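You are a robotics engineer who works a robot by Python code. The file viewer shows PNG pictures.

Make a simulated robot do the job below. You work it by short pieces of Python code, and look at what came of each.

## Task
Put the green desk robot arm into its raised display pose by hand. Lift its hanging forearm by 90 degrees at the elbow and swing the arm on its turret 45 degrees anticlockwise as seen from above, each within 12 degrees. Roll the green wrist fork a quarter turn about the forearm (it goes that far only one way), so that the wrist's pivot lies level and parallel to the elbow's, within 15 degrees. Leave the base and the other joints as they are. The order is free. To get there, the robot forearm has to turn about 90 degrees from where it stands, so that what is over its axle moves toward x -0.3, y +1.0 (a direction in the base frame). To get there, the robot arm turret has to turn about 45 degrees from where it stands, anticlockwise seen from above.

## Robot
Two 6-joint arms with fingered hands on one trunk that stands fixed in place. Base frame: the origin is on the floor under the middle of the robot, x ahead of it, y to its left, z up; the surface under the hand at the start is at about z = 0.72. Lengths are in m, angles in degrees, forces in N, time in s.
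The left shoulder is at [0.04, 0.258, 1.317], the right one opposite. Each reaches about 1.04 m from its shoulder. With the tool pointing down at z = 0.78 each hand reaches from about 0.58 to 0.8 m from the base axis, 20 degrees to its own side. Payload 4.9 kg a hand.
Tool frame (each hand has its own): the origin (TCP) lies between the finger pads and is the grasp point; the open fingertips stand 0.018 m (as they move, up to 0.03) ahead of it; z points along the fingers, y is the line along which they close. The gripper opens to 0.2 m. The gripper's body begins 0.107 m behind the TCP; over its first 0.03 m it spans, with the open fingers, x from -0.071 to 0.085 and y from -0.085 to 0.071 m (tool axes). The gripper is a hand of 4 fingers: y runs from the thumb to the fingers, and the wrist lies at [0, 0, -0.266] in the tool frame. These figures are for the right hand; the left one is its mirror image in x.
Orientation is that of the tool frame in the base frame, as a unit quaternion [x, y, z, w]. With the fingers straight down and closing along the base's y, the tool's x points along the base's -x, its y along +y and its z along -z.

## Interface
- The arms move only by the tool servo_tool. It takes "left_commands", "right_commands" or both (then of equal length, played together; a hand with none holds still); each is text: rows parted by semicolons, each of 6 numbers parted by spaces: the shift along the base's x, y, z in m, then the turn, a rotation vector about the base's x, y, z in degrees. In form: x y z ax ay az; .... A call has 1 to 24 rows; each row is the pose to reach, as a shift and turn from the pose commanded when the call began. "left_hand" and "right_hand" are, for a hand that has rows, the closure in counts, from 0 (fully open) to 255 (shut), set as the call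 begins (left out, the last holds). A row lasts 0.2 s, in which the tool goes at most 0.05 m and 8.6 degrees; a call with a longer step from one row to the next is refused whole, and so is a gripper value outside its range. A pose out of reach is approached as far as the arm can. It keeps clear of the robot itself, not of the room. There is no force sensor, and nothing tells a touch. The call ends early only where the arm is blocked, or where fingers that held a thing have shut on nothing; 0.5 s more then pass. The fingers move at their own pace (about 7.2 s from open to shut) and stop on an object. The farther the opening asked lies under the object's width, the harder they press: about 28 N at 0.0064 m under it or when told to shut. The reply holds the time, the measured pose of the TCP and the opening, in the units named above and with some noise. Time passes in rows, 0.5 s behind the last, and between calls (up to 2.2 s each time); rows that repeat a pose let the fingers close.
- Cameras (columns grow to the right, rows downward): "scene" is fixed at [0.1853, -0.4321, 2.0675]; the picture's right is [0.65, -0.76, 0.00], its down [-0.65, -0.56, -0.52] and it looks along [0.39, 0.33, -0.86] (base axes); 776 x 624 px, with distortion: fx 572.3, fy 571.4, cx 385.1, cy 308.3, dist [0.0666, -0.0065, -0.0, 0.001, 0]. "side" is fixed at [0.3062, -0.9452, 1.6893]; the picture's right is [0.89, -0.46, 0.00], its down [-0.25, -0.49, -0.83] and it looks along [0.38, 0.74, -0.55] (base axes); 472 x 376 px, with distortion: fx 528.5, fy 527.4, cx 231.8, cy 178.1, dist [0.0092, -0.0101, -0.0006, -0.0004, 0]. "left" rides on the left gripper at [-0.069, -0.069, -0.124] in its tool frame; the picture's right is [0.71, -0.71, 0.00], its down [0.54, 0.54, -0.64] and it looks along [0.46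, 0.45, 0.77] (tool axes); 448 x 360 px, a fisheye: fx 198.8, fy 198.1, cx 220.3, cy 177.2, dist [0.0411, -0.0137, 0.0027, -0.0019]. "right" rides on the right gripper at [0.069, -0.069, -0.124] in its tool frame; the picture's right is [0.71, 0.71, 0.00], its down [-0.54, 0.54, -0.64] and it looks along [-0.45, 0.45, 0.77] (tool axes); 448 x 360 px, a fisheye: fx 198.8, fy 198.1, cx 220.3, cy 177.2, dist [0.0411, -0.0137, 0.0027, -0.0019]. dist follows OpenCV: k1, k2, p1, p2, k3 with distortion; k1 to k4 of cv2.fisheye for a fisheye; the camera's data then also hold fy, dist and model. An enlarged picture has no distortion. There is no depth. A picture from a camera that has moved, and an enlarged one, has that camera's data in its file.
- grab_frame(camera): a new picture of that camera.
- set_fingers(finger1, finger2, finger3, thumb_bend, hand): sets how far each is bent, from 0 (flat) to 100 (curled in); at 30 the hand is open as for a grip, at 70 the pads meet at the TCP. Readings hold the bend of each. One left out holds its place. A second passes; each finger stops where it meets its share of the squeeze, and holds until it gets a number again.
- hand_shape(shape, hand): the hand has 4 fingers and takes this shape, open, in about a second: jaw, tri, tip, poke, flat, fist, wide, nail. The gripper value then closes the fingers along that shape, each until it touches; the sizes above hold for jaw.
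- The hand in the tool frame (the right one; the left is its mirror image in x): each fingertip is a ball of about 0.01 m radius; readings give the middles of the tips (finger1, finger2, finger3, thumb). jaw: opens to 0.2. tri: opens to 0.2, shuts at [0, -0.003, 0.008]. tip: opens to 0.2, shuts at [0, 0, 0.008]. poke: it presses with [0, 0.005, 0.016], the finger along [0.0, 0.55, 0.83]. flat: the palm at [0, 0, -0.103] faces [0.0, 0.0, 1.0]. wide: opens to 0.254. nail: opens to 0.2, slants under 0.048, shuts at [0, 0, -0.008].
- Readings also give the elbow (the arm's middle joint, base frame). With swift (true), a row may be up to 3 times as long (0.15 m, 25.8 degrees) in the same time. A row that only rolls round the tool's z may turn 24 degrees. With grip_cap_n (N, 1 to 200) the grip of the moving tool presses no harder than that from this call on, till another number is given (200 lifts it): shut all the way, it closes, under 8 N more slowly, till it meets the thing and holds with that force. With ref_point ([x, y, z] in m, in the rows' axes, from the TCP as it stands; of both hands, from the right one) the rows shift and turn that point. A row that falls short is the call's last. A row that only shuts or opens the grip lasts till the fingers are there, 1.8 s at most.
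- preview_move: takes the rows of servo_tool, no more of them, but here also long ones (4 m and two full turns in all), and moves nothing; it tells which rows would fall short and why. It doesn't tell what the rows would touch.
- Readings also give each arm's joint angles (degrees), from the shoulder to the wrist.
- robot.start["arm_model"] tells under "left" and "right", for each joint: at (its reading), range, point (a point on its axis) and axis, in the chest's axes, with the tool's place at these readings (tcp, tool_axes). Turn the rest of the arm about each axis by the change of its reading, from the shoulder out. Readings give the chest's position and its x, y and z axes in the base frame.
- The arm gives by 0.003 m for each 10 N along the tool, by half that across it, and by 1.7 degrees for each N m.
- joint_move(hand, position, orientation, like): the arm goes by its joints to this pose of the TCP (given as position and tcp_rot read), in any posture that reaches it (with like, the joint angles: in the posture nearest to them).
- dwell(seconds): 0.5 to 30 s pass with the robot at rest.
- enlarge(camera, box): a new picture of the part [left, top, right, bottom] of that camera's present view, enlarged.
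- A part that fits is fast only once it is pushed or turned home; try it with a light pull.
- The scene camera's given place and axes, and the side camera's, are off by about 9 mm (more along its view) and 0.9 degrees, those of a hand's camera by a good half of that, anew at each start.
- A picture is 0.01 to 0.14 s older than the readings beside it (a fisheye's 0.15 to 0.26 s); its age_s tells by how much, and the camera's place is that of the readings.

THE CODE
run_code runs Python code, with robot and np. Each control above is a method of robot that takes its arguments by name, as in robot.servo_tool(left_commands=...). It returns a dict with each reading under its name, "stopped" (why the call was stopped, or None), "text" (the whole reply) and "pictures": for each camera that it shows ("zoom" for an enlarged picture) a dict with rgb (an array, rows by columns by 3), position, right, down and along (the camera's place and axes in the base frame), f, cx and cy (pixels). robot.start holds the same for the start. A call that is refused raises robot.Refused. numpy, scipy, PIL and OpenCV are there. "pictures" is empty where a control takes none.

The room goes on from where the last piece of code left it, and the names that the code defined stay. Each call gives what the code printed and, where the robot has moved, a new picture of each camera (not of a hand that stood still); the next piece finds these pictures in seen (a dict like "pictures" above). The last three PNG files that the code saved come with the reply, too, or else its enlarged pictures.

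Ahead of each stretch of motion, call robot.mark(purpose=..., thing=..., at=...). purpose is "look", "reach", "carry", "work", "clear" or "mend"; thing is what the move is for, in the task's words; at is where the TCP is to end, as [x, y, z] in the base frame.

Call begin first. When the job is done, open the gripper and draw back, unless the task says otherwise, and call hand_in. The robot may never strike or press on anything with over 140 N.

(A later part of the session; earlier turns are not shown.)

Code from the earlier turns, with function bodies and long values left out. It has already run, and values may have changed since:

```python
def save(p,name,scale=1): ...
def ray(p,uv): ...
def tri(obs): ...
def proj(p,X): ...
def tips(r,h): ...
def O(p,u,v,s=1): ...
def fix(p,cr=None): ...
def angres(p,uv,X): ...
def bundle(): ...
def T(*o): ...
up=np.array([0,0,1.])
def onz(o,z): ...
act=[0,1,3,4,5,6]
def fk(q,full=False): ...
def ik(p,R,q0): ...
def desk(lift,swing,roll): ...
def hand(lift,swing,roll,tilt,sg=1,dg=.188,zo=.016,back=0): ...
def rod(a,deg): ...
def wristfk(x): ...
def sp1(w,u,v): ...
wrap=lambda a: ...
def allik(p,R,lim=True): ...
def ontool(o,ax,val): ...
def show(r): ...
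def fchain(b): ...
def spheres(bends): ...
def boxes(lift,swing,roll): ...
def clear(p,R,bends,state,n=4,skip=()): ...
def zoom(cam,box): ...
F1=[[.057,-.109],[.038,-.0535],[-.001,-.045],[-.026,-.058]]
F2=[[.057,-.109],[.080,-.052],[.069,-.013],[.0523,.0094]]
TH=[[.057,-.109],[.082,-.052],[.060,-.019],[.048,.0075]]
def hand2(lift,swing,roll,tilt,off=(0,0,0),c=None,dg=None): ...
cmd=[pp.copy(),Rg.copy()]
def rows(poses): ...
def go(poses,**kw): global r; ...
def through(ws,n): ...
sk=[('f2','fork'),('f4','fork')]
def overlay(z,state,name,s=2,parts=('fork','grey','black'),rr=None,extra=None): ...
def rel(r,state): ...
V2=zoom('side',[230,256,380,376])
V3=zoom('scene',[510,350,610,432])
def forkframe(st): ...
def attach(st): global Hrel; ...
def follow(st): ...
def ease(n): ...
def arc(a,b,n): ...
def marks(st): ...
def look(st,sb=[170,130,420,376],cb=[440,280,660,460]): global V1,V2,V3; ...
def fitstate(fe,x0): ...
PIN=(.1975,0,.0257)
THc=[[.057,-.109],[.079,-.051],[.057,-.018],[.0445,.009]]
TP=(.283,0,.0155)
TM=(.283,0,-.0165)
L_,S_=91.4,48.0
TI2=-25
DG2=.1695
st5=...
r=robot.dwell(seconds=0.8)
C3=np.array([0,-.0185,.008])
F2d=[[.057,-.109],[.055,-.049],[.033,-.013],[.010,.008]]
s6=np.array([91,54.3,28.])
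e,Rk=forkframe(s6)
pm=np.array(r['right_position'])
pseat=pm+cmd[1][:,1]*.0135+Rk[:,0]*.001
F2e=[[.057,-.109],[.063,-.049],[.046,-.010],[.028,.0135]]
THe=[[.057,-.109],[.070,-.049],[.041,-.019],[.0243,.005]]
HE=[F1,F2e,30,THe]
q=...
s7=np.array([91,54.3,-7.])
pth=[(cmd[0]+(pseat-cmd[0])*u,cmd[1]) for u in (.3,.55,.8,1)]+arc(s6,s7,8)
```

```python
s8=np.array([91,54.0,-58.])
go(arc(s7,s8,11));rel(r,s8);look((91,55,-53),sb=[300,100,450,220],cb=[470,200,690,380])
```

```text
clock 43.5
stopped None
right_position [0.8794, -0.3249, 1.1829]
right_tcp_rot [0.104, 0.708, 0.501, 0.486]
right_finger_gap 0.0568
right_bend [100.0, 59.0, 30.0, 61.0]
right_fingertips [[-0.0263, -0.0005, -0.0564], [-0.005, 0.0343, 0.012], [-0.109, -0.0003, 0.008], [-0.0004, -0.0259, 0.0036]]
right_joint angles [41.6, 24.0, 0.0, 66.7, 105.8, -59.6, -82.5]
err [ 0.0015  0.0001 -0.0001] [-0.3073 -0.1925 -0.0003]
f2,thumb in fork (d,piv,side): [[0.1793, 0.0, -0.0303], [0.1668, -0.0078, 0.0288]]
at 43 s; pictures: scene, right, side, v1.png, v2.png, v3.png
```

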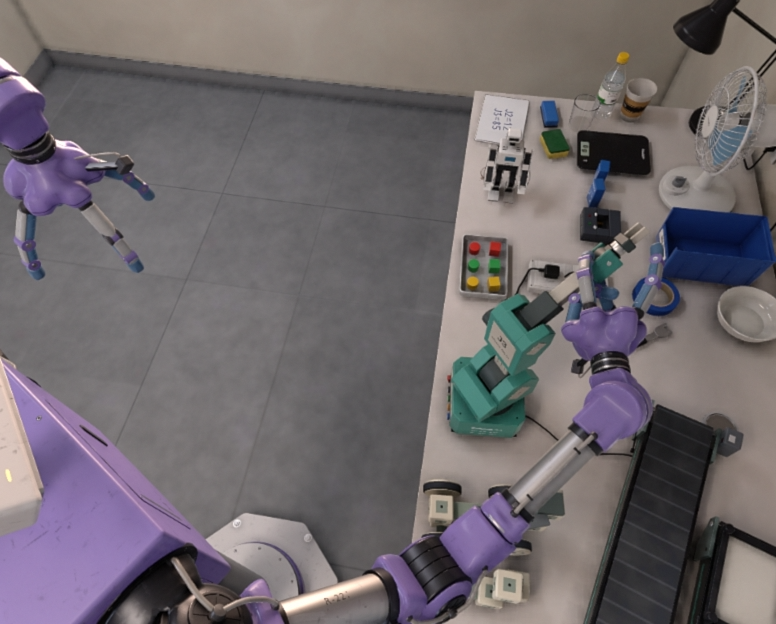

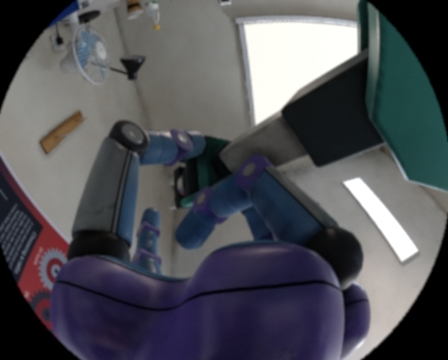

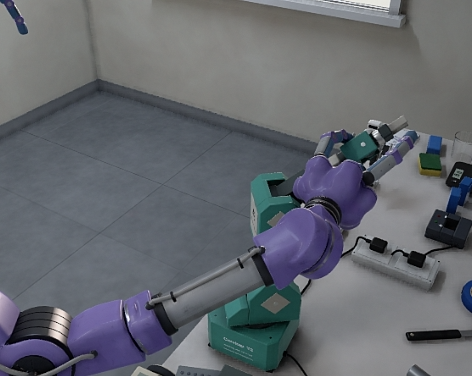

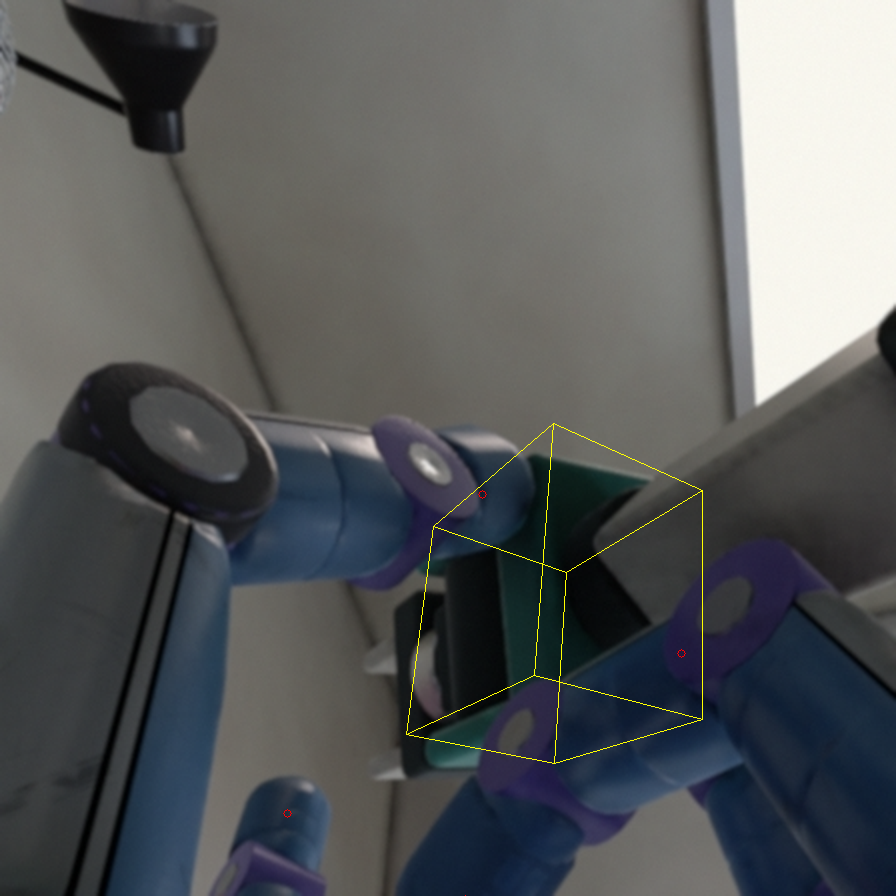

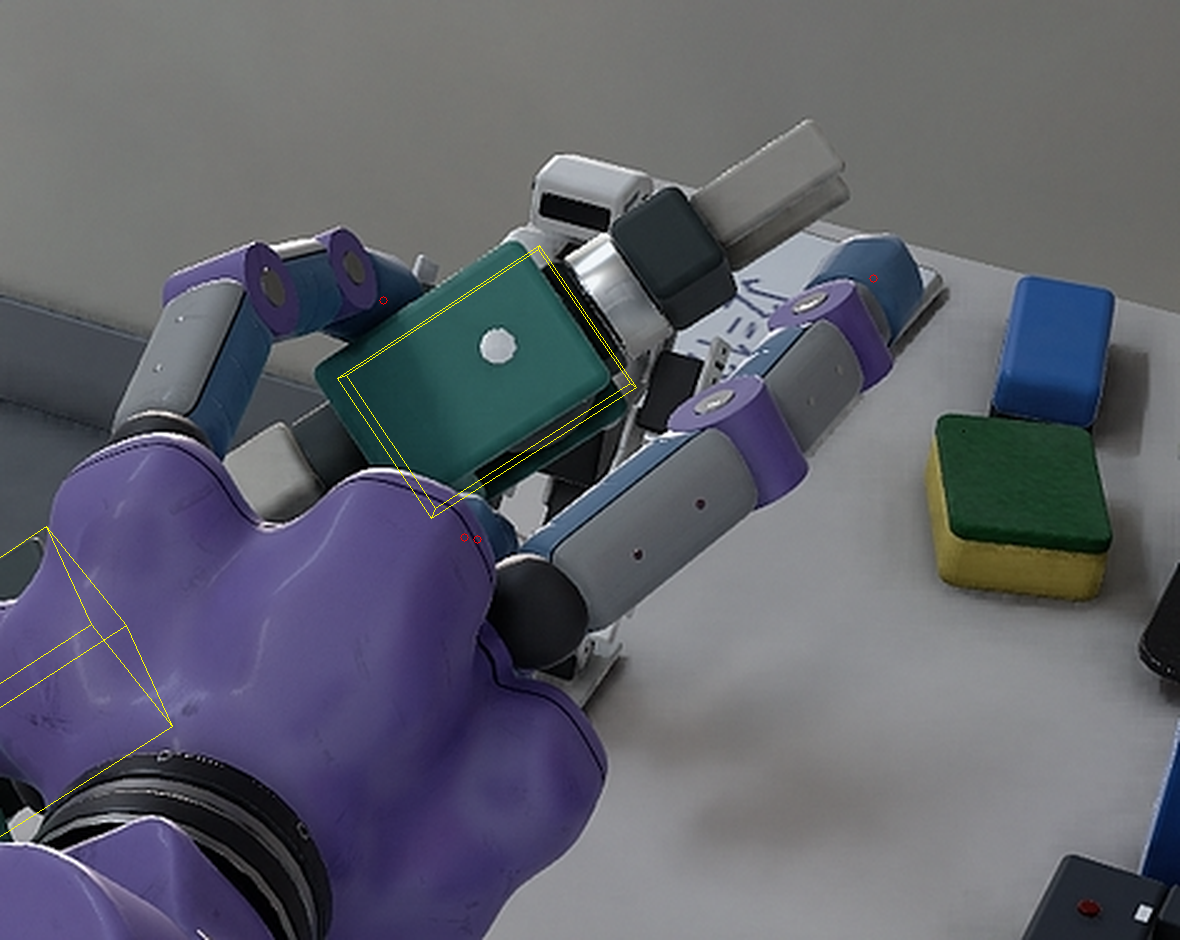

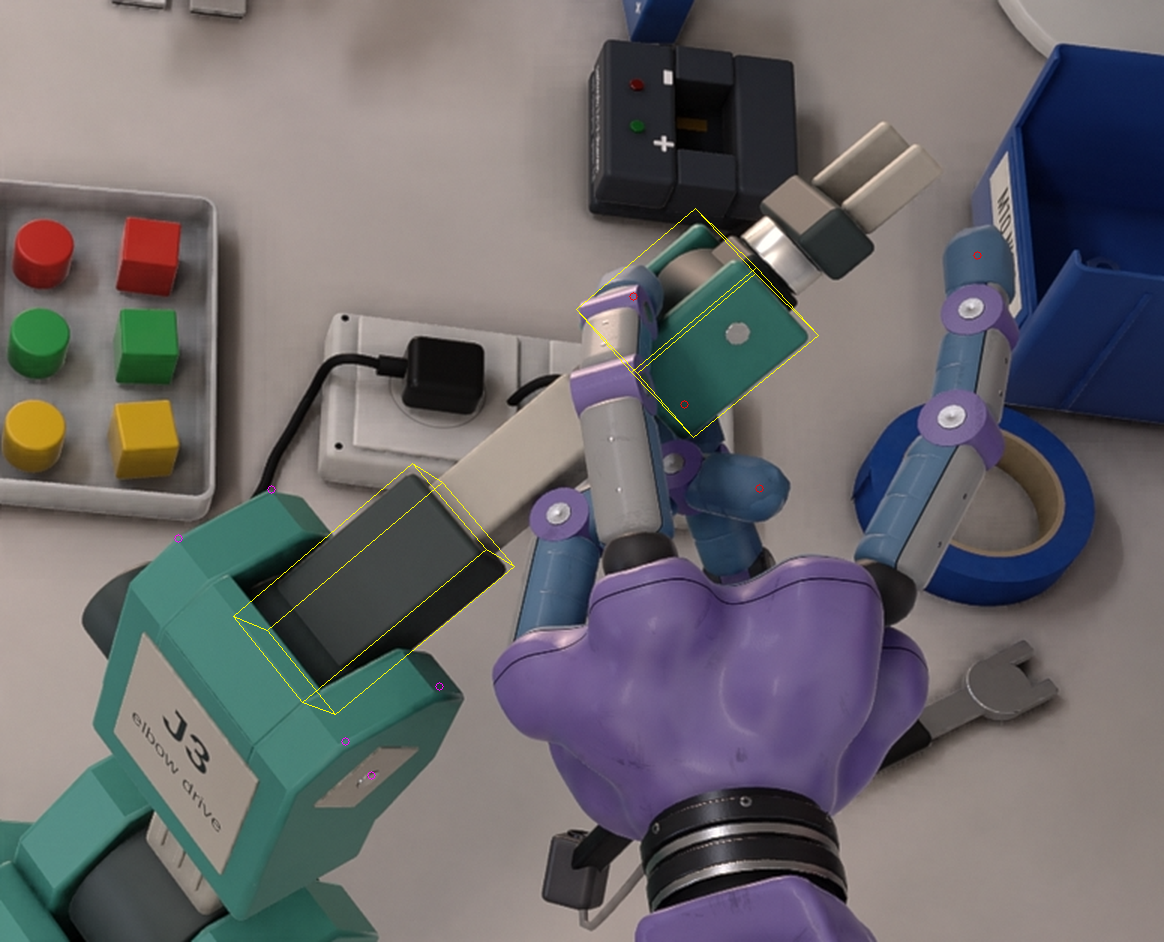

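```python
s9=np.array([90.5,43.5,-60.])
robot.mark(purpose='mend',thing='robot arm turret',at=follow(s9)[0].round(3).tolist())
go(arc(s8,s9,5));rel(r,s9);look((90.5,45,-50),sb=[300,100,450,220],cb=[440,210,700,450])
```

```text
clock 45.0
stopped None
right_position [0.8656, -0.3515, 1.1816]
right_tcp_rot [0.169, 0.689, 0.472, 0.524]
right_finger_gap 0.056
right_bend [100.0, 59.0, 30.0, 62.0]
right_fingertips [[-0.0263, -0.0005, -0.0564], [-0.005, 0.0354, 0.0127], [-0.109, -0.0003, 0.008], [-0.0004, -0.0258, 0.0046]]
right_joint angles [34.3, 26.3, 0.0, 77.0, 95.9, -47.1, -75.3]
err [ 0.001   0.001  -0.0001] [-0.0908  0.0431  0.02  ]
f2,thumb in fork (d,piv,side): [[0.179, -0.0006, -0.0323], [0.1662, -0.009, 0.0277]]
at 45 s; pictures: scene, right, side, v1.png, v2.png, v3.png
```

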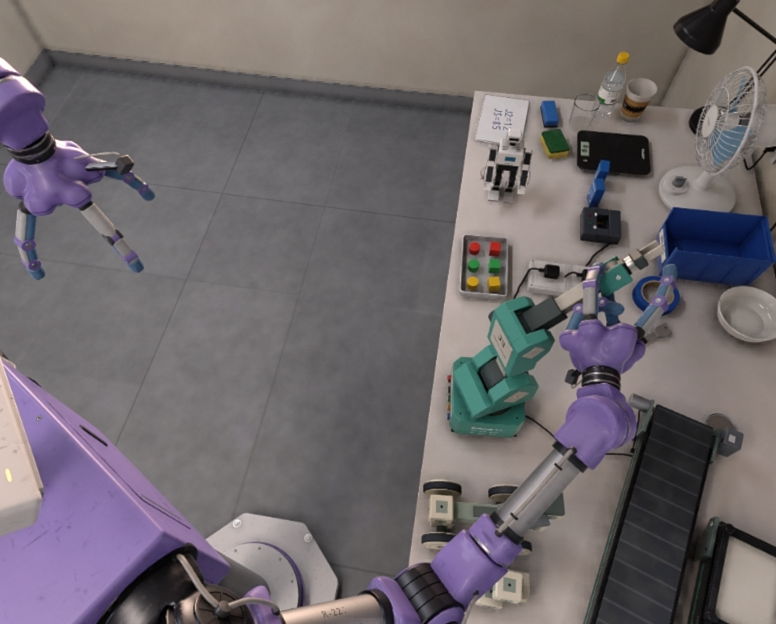

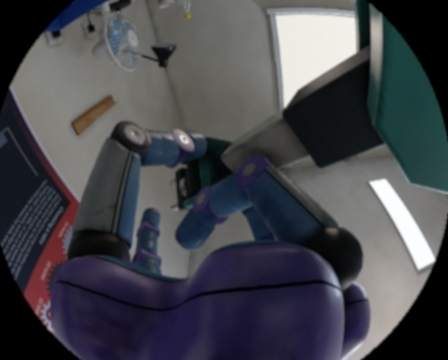

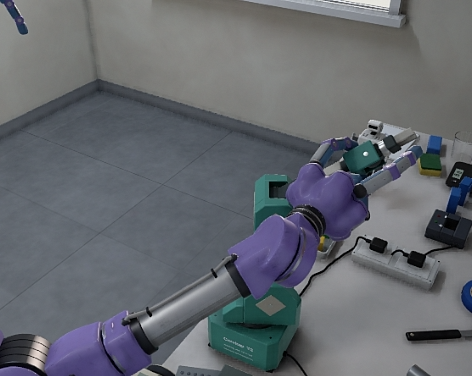

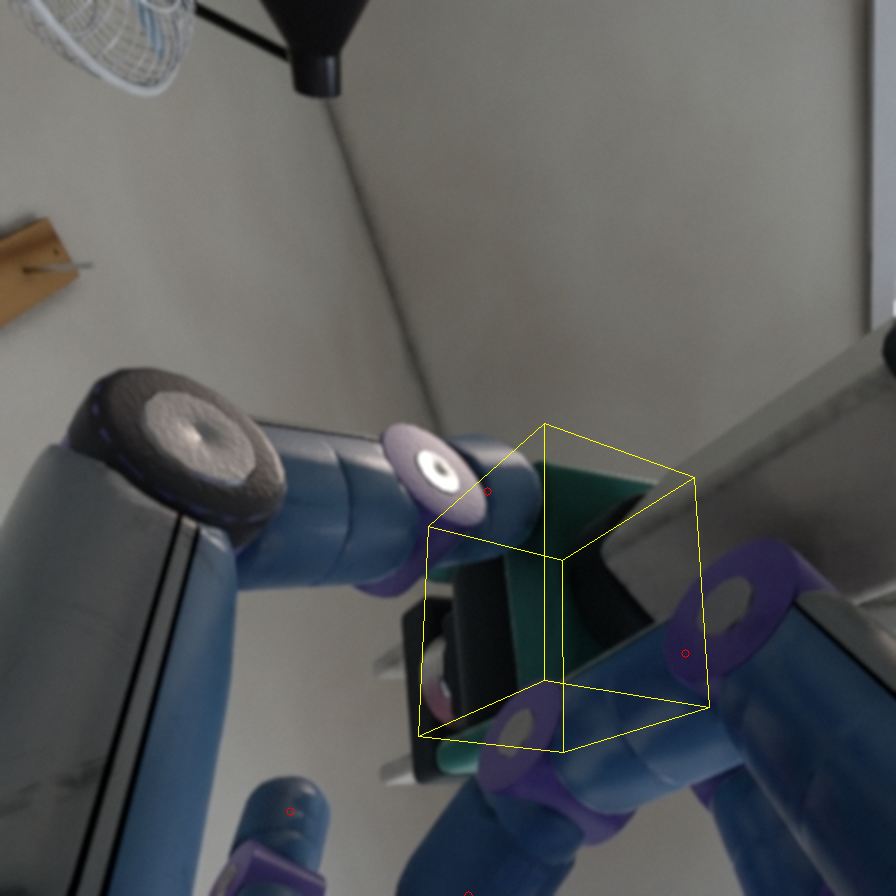

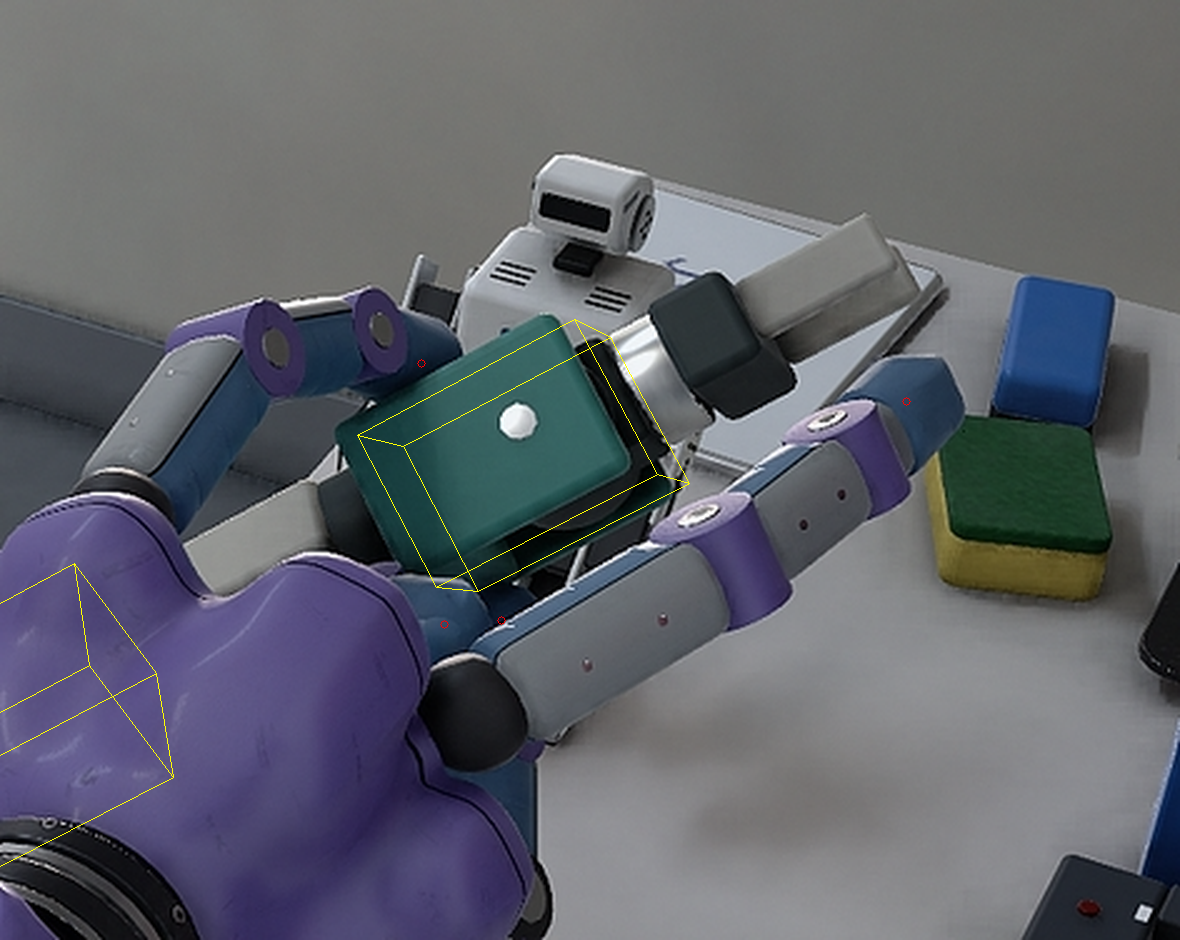

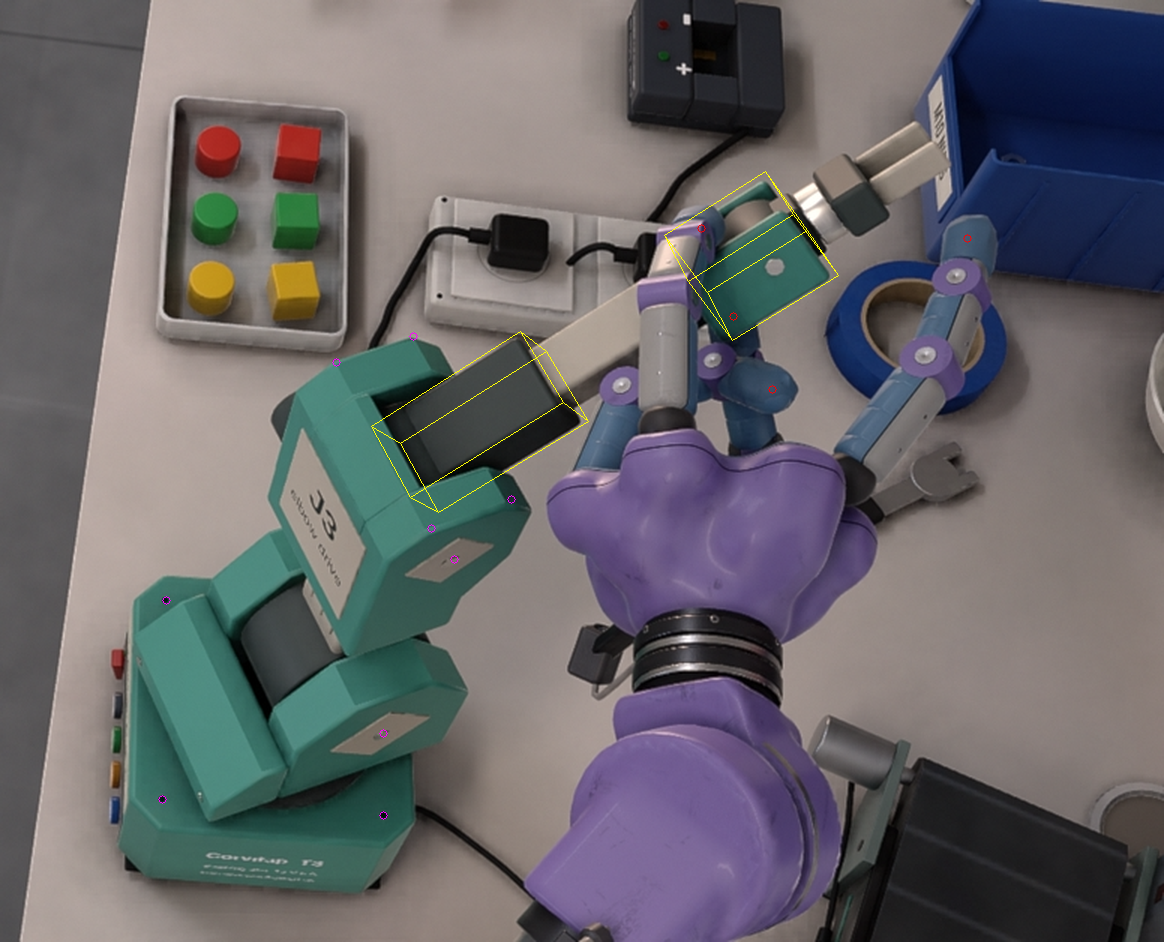

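```python
st9=fitstate([(PIN,O(V2,518,421,2.5)),(TP,O(V2,880,240,2.5)),(TM,O(V2,905,268,2.5)),(PIN,O(V3,775,267,1.5)),(TP,O(V3,941,152,1.5)),(TM,O(V3,925,132,1.5)),((.213,.018,.0245),O(V2,552,311,2.5)),((.213,-.018,.0245),O(V2,632,468,2.5)),((.213,-.018,-.0245),O(V2,673,487,2.5))],[91,45,-46])
s10=np.array([90.3,43.0,-84.])
robot.mark(purpose='work',thing='green wrist fork',at=follow((90,42.5,-99))[0].round(3).tolist())
go(arc(s9,s10,6));rel(r,s10);look((90.3,45,-70),sb=[300,100,450,220],cb=[550,220,690,334])
```

```text
state [ 91.8  44.  -44.7] rms 0.0031
clock 46.5
stopped None
right_position [0.8668, -0.3522, 1.1788]
right_tcp_rot [0.121, 0.58, 0.637, 0.493]
right_finger_gap 0.0562
right_bend [100.0, 58.0, 30.0, 62.0]
right_fingertips [[-0.0263, -0.0005, -0.0564], [-0.005, 0.0354, 0.0127], [-0.109, -0.0003, 0.008], [-0.0006, -0.0239, 0.0032]]
right_joint angles [41.2, 24.2, 0.0, 53.8, 141.4, -63.3, -102.5]
err [ 0.0014  0.001  -0.0013] [-0.1124  0.1595 -0.0214]
f2,thumb in fork (d,piv,side): [[0.1786, -0.0011, -0.0305], [0.1654, -0.0076, 0.0279]]
at 47 s; pictures: scene, right, side, v1.png, v2.png, v3.png
```

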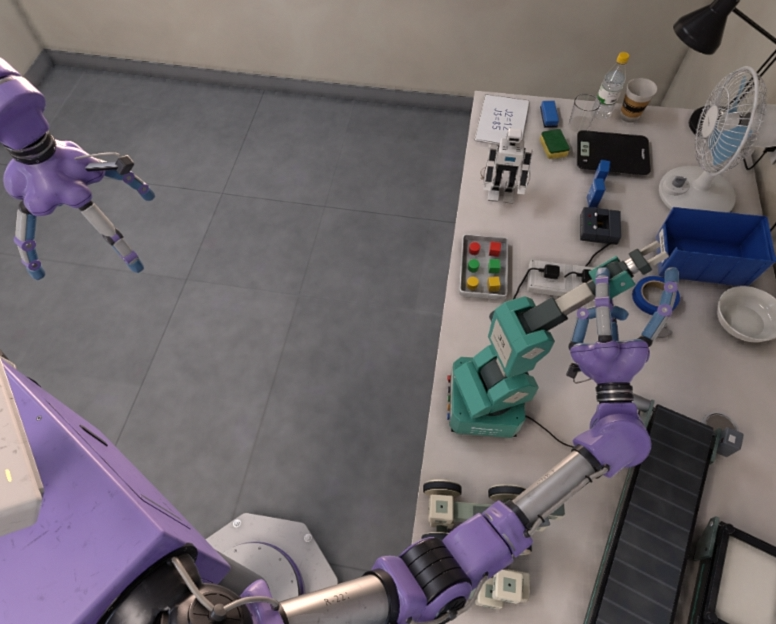

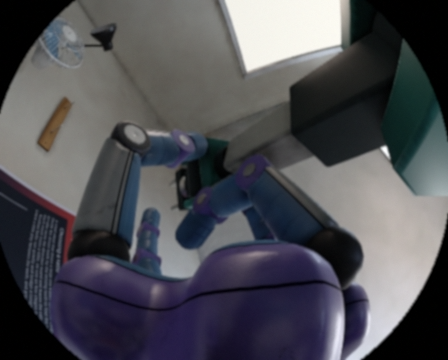

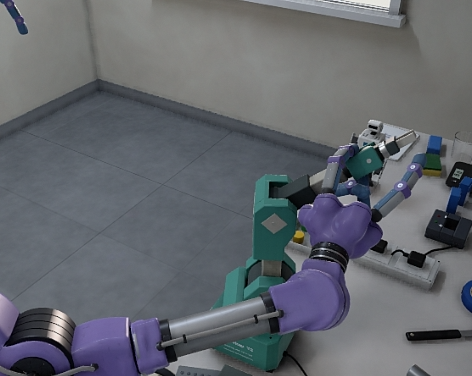

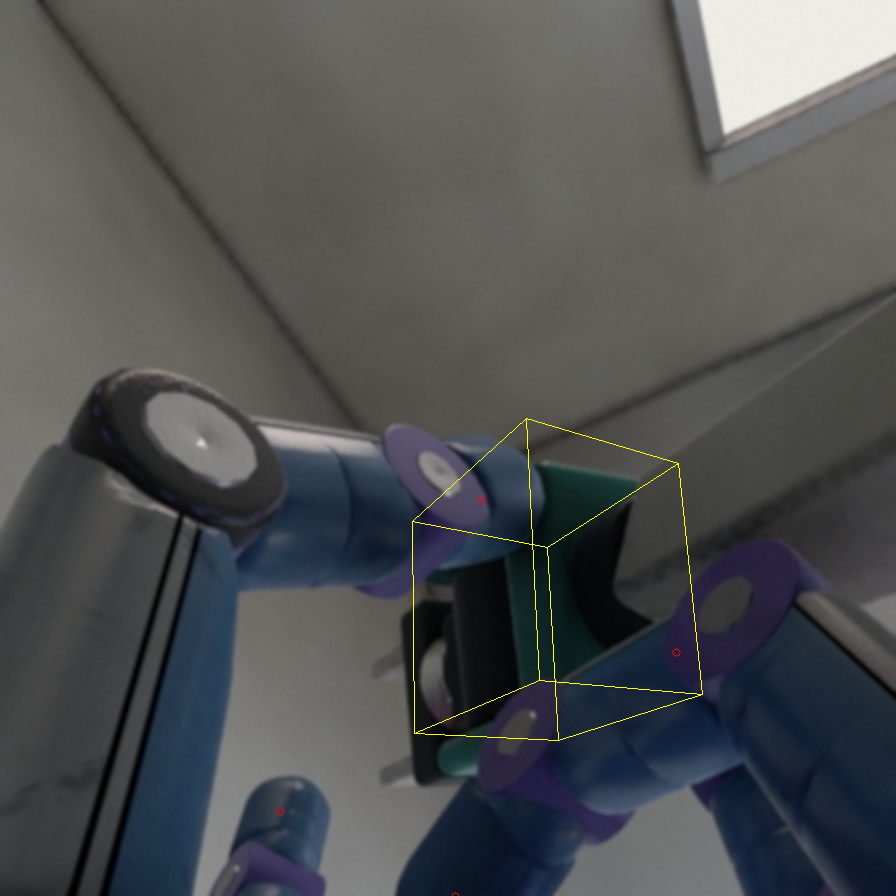

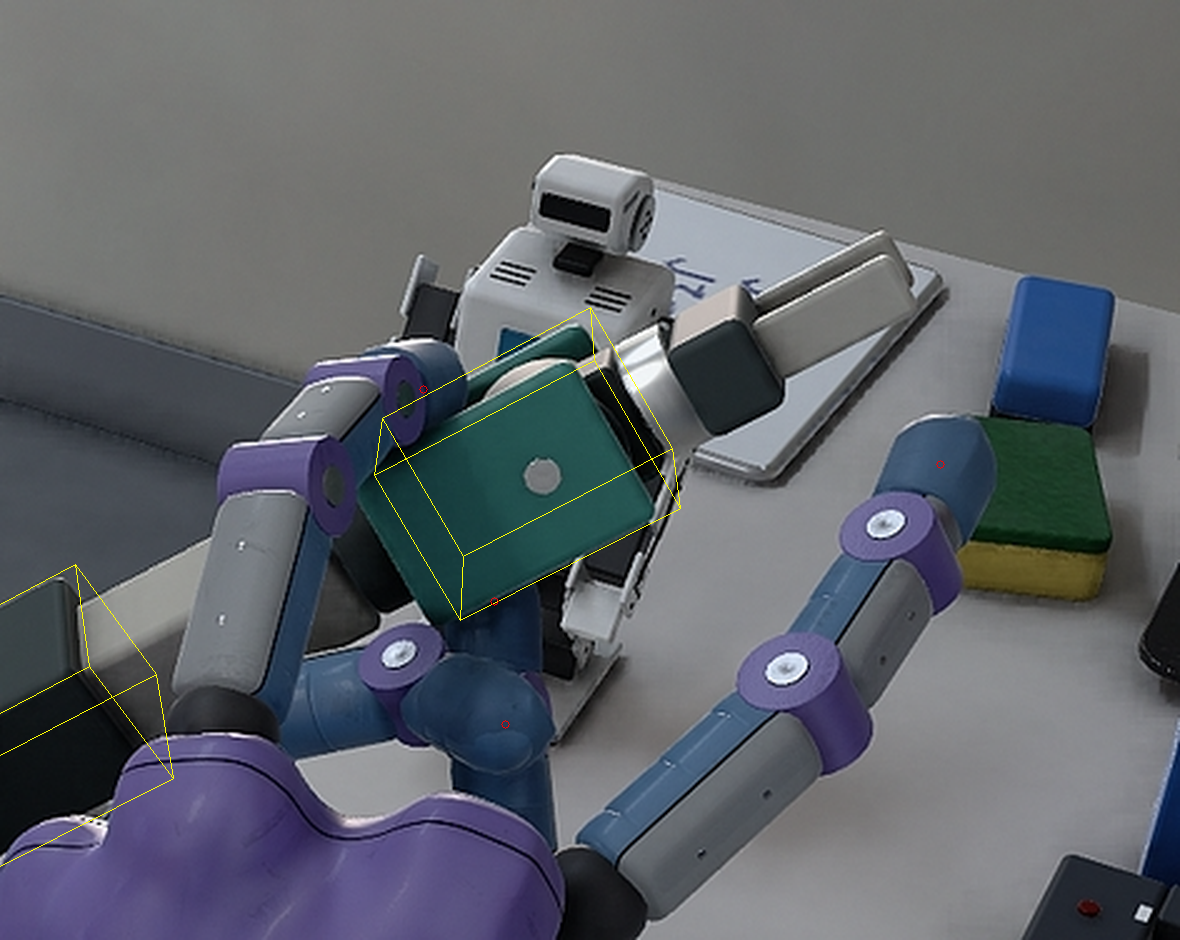

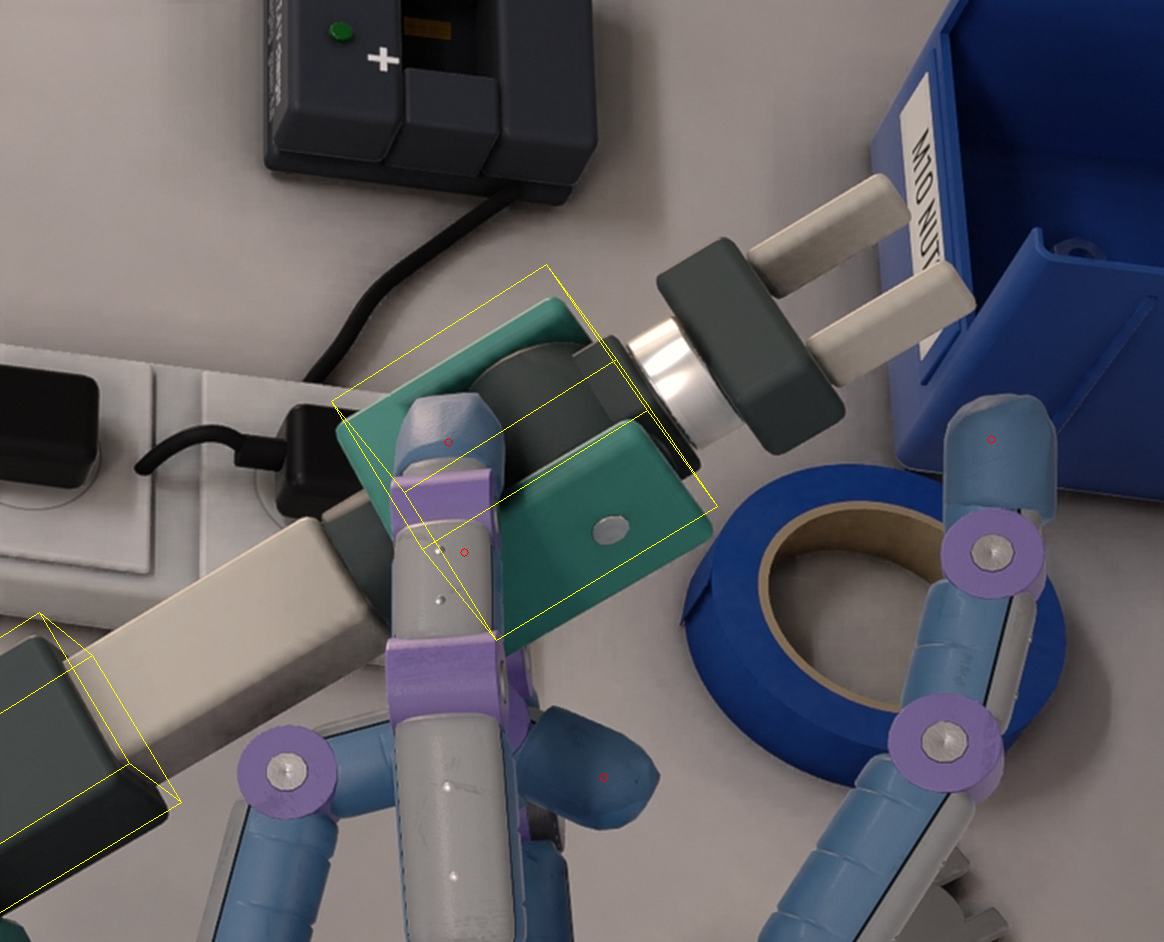

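```python
st10=fitstate([(PIN,O(V2,542,476,2.5)),(TP,O(V2,903,281,2.5)),(TM,O(V2,899,257,2.5)),(PIN,O(V3,611,530,1.5)),(TP,O(V3,961,283,1.5)),(TM,O(V3,896,195,1.5)),((.213,.018,.0245),O(V2,569,359,2.5)),((.213,-.018,.0245),O(V2,656,515,2.5)),((.213,.018,-.0245),O(V2,580,321,2.5)),((.213,.018,-.0245),O(V3,556,294,1.5)),((.213,-.018,.0245),O(V3,716,533,1.5))],[91,45,-66])
q=np.array(r['right_joint angles'])
for sw in (43,42,40.5):
    for ro in (-97,-99,-101,-103):
        p,R=follow((90.3,sw,ro));qq,e_=ik(p,R,q);P=fk(qq,True)[2]
        seg=P[3]+np.linspace(0,1,30)[:,None]*(P[5]-P[3])
        print(sw,ro,qq[act].round(),round(e_,4),'toy',np.linalg.norm(seg-[.55,-.49,.967],axis=1).min().round(3),robot.preview_move(right_commands=rows(arc(s10,(90.3,sw,ro),5)))['text'].split('\n')[0][:230])
```

```text
state [ 91.9  42.4 -68. ] rms 0.0026
43 -97 [  53.   21.   29.  160.  -85. -106.] 0.0 toy 0.119 every row is in reach
43 -99 [  57.   21.   21.  162.  -91. -107.] 0.0 toy 0.124 every row is in reach
43 -101 [  60.   20.   15.  164.  -95. -106.] 0.0038 toy 0.129 every row is in reach
43 -103 [  58.   20.   18.  164.  -93. -105.] 0.0122 toy 0.126 every row is in reach
42 -97 [  51.   21.   32.  159.  -83. -107.] 0.0 toy 0.115 every row is in reach
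42 -99 [  54.   21.   26.  162.  -87. -107.] 0.0 toy 0.117 every row is in reach
42 -101 [  57.   20.   20.  164.  -92. -107.] 0.0022 toy 0.122 every row is in reach
42 -103 [  56.   20.   21.  164.  -91. -106.] 0.0108 toy 0.121 every row is in reach
40.5 -97 [  48.   22.   37.  159.  -79. -108.] 0.0 toy 0.109 every row is in reach
40.5 -99 [  51.   21.   31.  162.  -83. -108.] 0.0 toy 0.11 every row is in reach
40.5 -101 [  54.   21.   25.  164.  -88. -108.] 0.0006 toy 0.113 every row is in reach
40.5 -103 [  53.   21.   26.  164.  -88. -107.] 0.0092 toy 0.114 every row is in reach
at 47 s; pictures: scene, side
```

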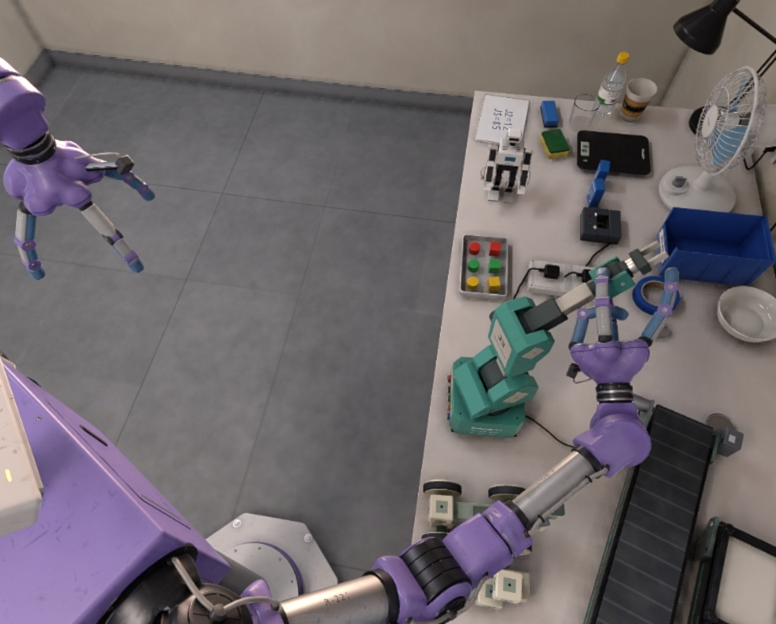

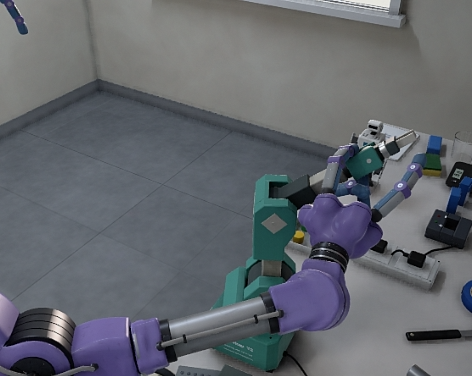

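```python
s11=np.array([90.3,42.7,-100.5])
go(arc(s10,s11,6));rel(r,s11);look((90.5,44,-85),sb=[300,100,450,220],cb=[550,220,690,334])
```

```text
clock 48.1
stopped None
right_position [0.867, -0.3519, 1.1784]
right_tcp_rot [0.083, 0.49, 0.734, 0.463]
right_finger_gap 0.0557
right_bend [100.0, 58.0, 30.0, 62.0]
right_fingertips [[-0.0263, -0.0005, -0.0564], [-0.0064, 0.0358, 0.012], [-0.109, -0.0003, 0.008], [-0.0006, -0.0239, 0.0032]]
right_joint angles [59.2, 20.3, 0.0, 16.0, 163.8, -93.8, -107.0]
err [ 0.0011  0.0013 -0.0012] [-0.2018  0.0753 -0.2777]
f2,thumb in fork (d,piv,side): [[0.1793, 0.0003, -0.0304], [0.1653, -0.0073, 0.0281]]
at 48 s; pictures: scene, right, side, v1.png, v2.png, v3.png
```

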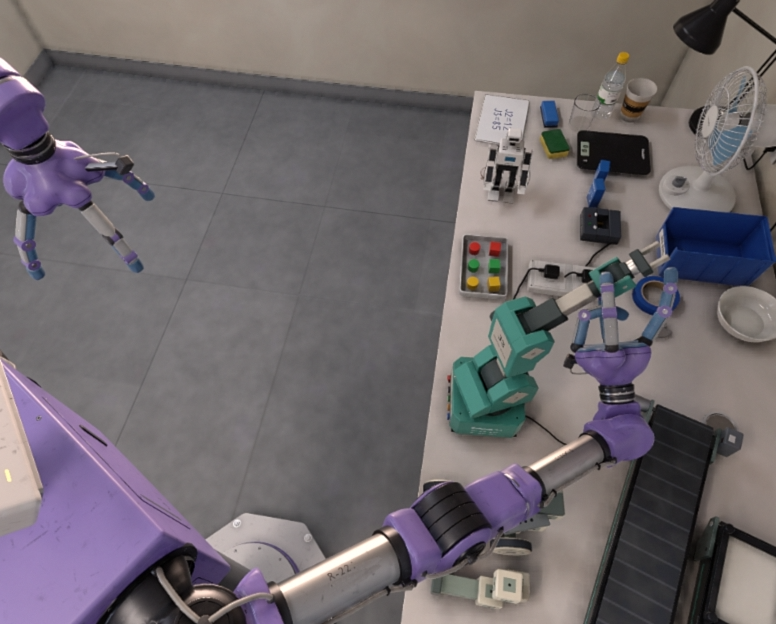

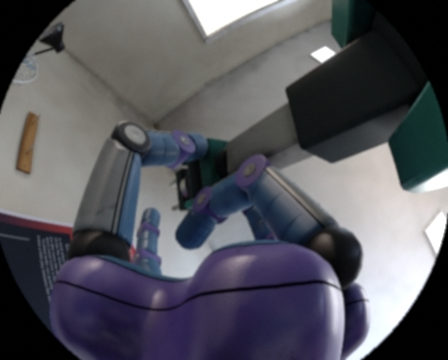

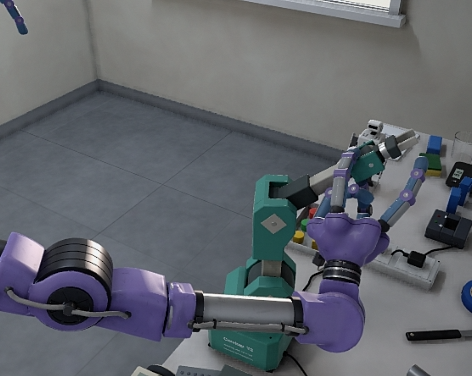

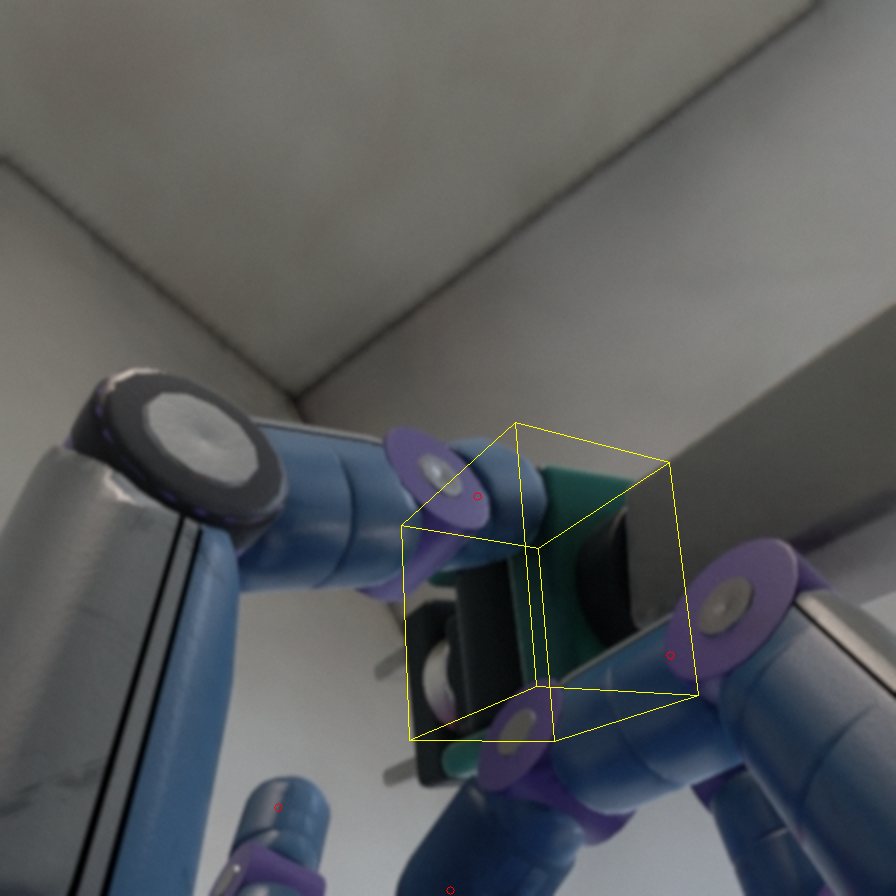

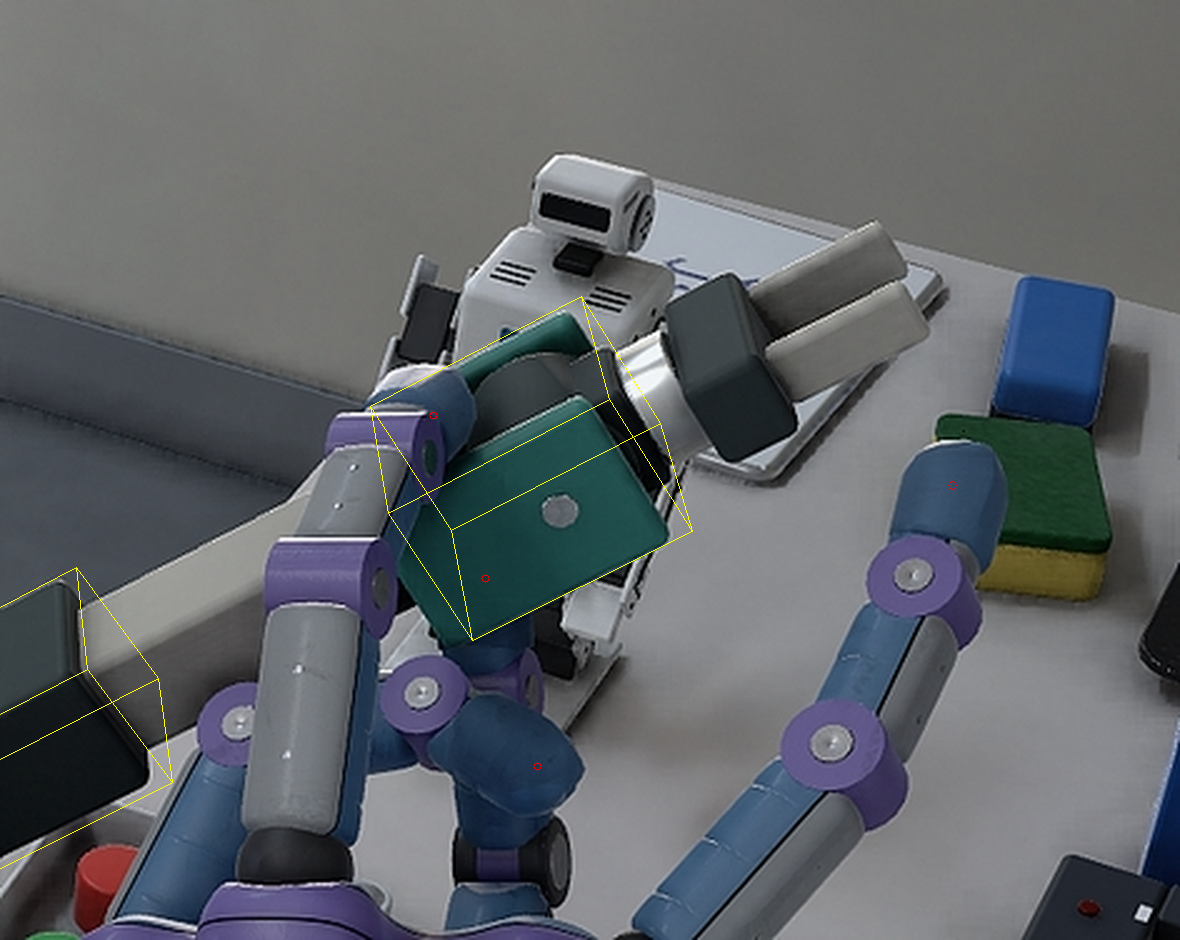

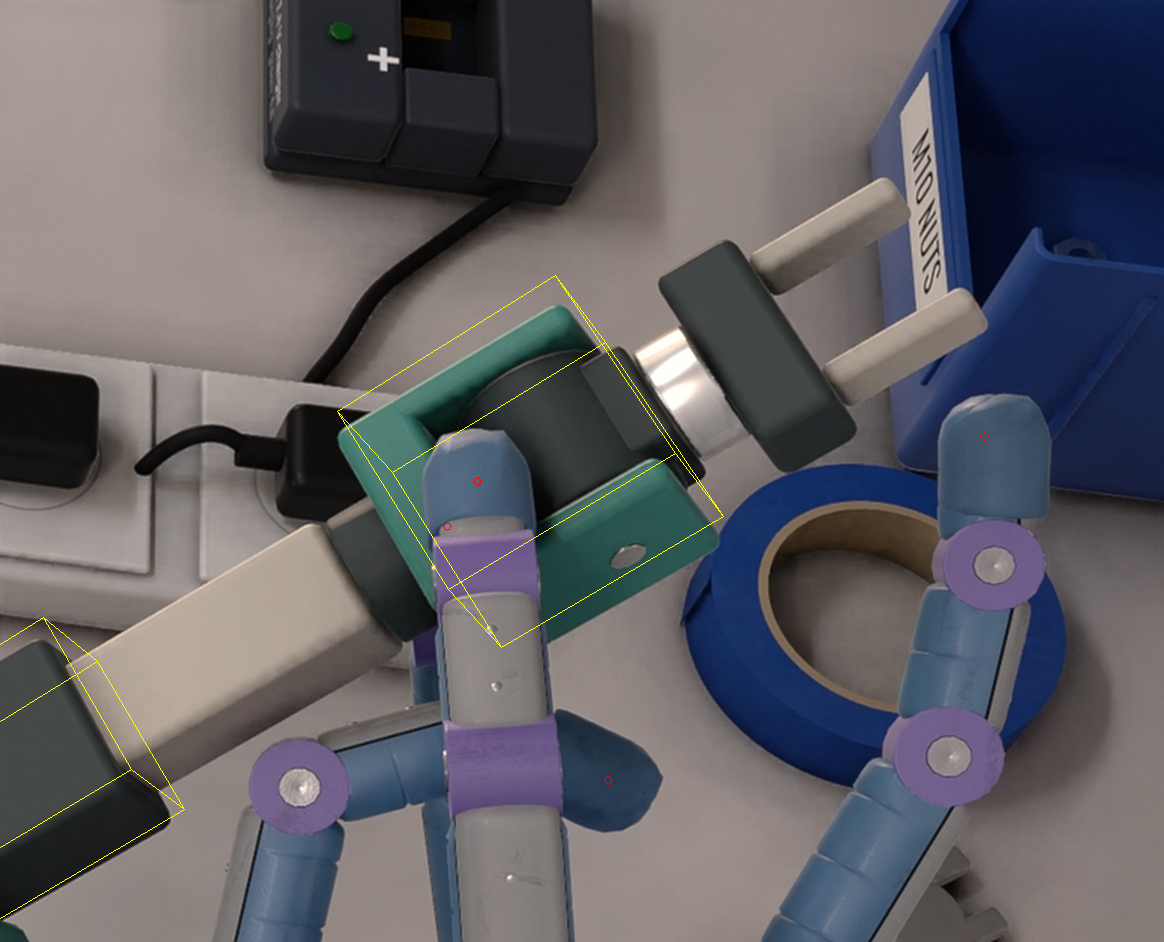

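```python
fe=[(PIN,O(V2,560,510,2.5)),(TP,O(V2,916,308,2.5)),(TM,O(V2,892,247,2.5)),(PIN,O(V3,629,556,1.5)),(TP,O(V3,976,305,1.5)),(TM,O(V3,899,195,1.5)),((.213,.018,.0245),O(V2,584,400,2.5)),((.213,-.018,.0245),O(V2,672,537,2.5)),((.213,.018,-.0245),O(V2,568,309,2.5)),((.213,.018,-.0245),O(V3,561,302,1.5)),((.213,-.018,.0245),O(V3,722,544,1.5))]
st11=fitstate(fe,[91,44,-84])
ta=T(O(V2,916,308,2.5),O(V3,976,305,1.5))[0];tb=T(O(V2,892,247,2.5),O(V3,899,195,1.5))[0]
e,Rk=forkframe((st11[0],st11[1],0));v=Rk.T@(ta-tb);print('tips',v,np.degrees(np.arctan2(v[1],v[2])),'mid',Rk.T@((ta+tb)/2-e))
print('pin',Rk.T@(T(O(V2,560,510,2.5),O(V3,629,556,1.5))[0]-e))
l_=Rk[:,1]
wa=follow((90.3,42.7,-93));wa=(wa[0]-.04*wa[1][:,2],wa[1])
wb=follow((90.3,42.7,-75));wb=(wb[0]-.11*l_-.035*Rk[:,0]+up*.01,wb[1])
wc=(wb[0]+np.array([-.07,-.05,.02]),follow((90.3,38,-70))[1])
out1=through([tuple(cmd),wa,wb],6);out2=through([wb,wc],4)
q=np.array(r['right_joint angles'])
for p,R in out1+out2:
    q,e_=ik(p,R,q);P=fk(q,True)[2];seg=P[3]+np.linspace(0,1,30)[:,None]*(P[5]-P[3])
    print(p.round(3),q[act].round(),round(e_,4),'elbow',P[3].round(2),'toy',np.linalg.norm(seg-[.53,-.48,.967],axis=1).min().round(3),clear(p,R,[F1,F2,30,TH],st11,3))
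print(robot.preview_move(right_commands=rows(out1+out2))['text'])
```

```text
state [ 91.9  41.6 -83.7] rms 0.0026
tips [ 0.0006 -0.0315  0.0029] -84.74939444966164 mid [ 0.2791  0.0021 -0.0021]
pin [ 0.1964 -0.0255  0.0022]
[ 0.857 -0.362  1.171] [  52.   22.   29.  162.  -87. -106.] 0.0 elbow [ 0.33 -0.4   1.13] toy 0.113 [('f2-fork', 0.005), ('f2-grey', 0.015), ('f1-black', 0.017)]
[ 0.843 -0.376  1.164] [  44.   24.   41.  159.  -79. -105.] 0.0 elbow [ 0.3  -0.41  1.1 ] toy 0.102 [('f2-fork', 0.008), ('f2-grey', 0.021), ('f1-black', 0.031)]
[ 0.826 -0.392  1.163] [  37.   28.   53.  154.  -70. -104.] 0.0 elbow [ 0.26 -0.43  1.07] toy 0.11 [('f2-fork', 0.025), ('f2-grey', 0.037), ('f4-fork', 0.038)]
[ 0.808 -0.407  1.164] [  31.   32.   63.  150.  -62. -102.] 0.0 elbow [ 0.23 -0.46  1.06] toy 0.13 [('f2-fork', 0.044), ('f4-fork', 0.048), ('wrist-toytop', 0.052)]
[ 0.792 -0.421  1.167] [  26.   37.   71.  146.  -56. -101.] 0.0 elbow [ 0.2  -0.48  1.06] toy 0.153 [('f2-fork', 0.061), ('f4-fork', 0.064), ('wrist-toytop', 0.065)]
[ 0.781 -0.431  1.169] [ 23.  40.  75. 144. -52. -99.] 0.0 elbow [ 0.18 -0.5   1.07] toy 0.171 [('f2-fork', 0.073), ('wrist-toytop', 0.076), ('f4-fork', 0.077)]
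[ 0.766 -0.441  1.174] [  19.   43.   79.  146.  -48. -100.] 0.0 elbow [ 0.16 -0.51  1.07] toy 0.185 [('wrist-toytop', 0.083), ('cam-toytop', 0.085), ('f2-fork', 0.09)]
[ 0.746 -0.456  1.179] [  14.   49.   84.  150.  -41. -103.] 0.0 elbow [ 0.13 -0.54  1.09] toy 0.205 [('cam-toytop', 0.078), ('wrist-toytop', 0.097), ('cam-toyplate', 0.1)]
[ 0.725 -0.471  1.185] [   8.   57.   89.  158.  -35. -110.] 0.0 elbow [ 0.1  -0.57  1.12] toy 0.222 [('cam-toytop', 0.079), ('cam-toyplate', 0.099), ('wrist-toytop', 0.114)]
[ 0.711 -0.481  1.189] [   4.   61.   91.  164.  -31. -114.] 0.0061 elbow [ 0.09 -0.59  1.14] toy 0.234 [('cam-toytop', 0.084), ('cam-toyplate', 0.101), ('wrist-toytop', 0.127)]
right hand would fall short: row 10 (row 10: joint 4 at its end (1 is at the shoulder); short by 0.008 m and 1.0 degrees; another posture of the arm reaches the last pose)
right fingertips at the last pose, as now bent (base frame): [[0.669, -0.529, 1.195], [0.711, -0.466, 1.225], [0.757, -0.564, 1.245], [0.722, -0.489, 1.169]]
at 48 s; pictures: scene, side
```

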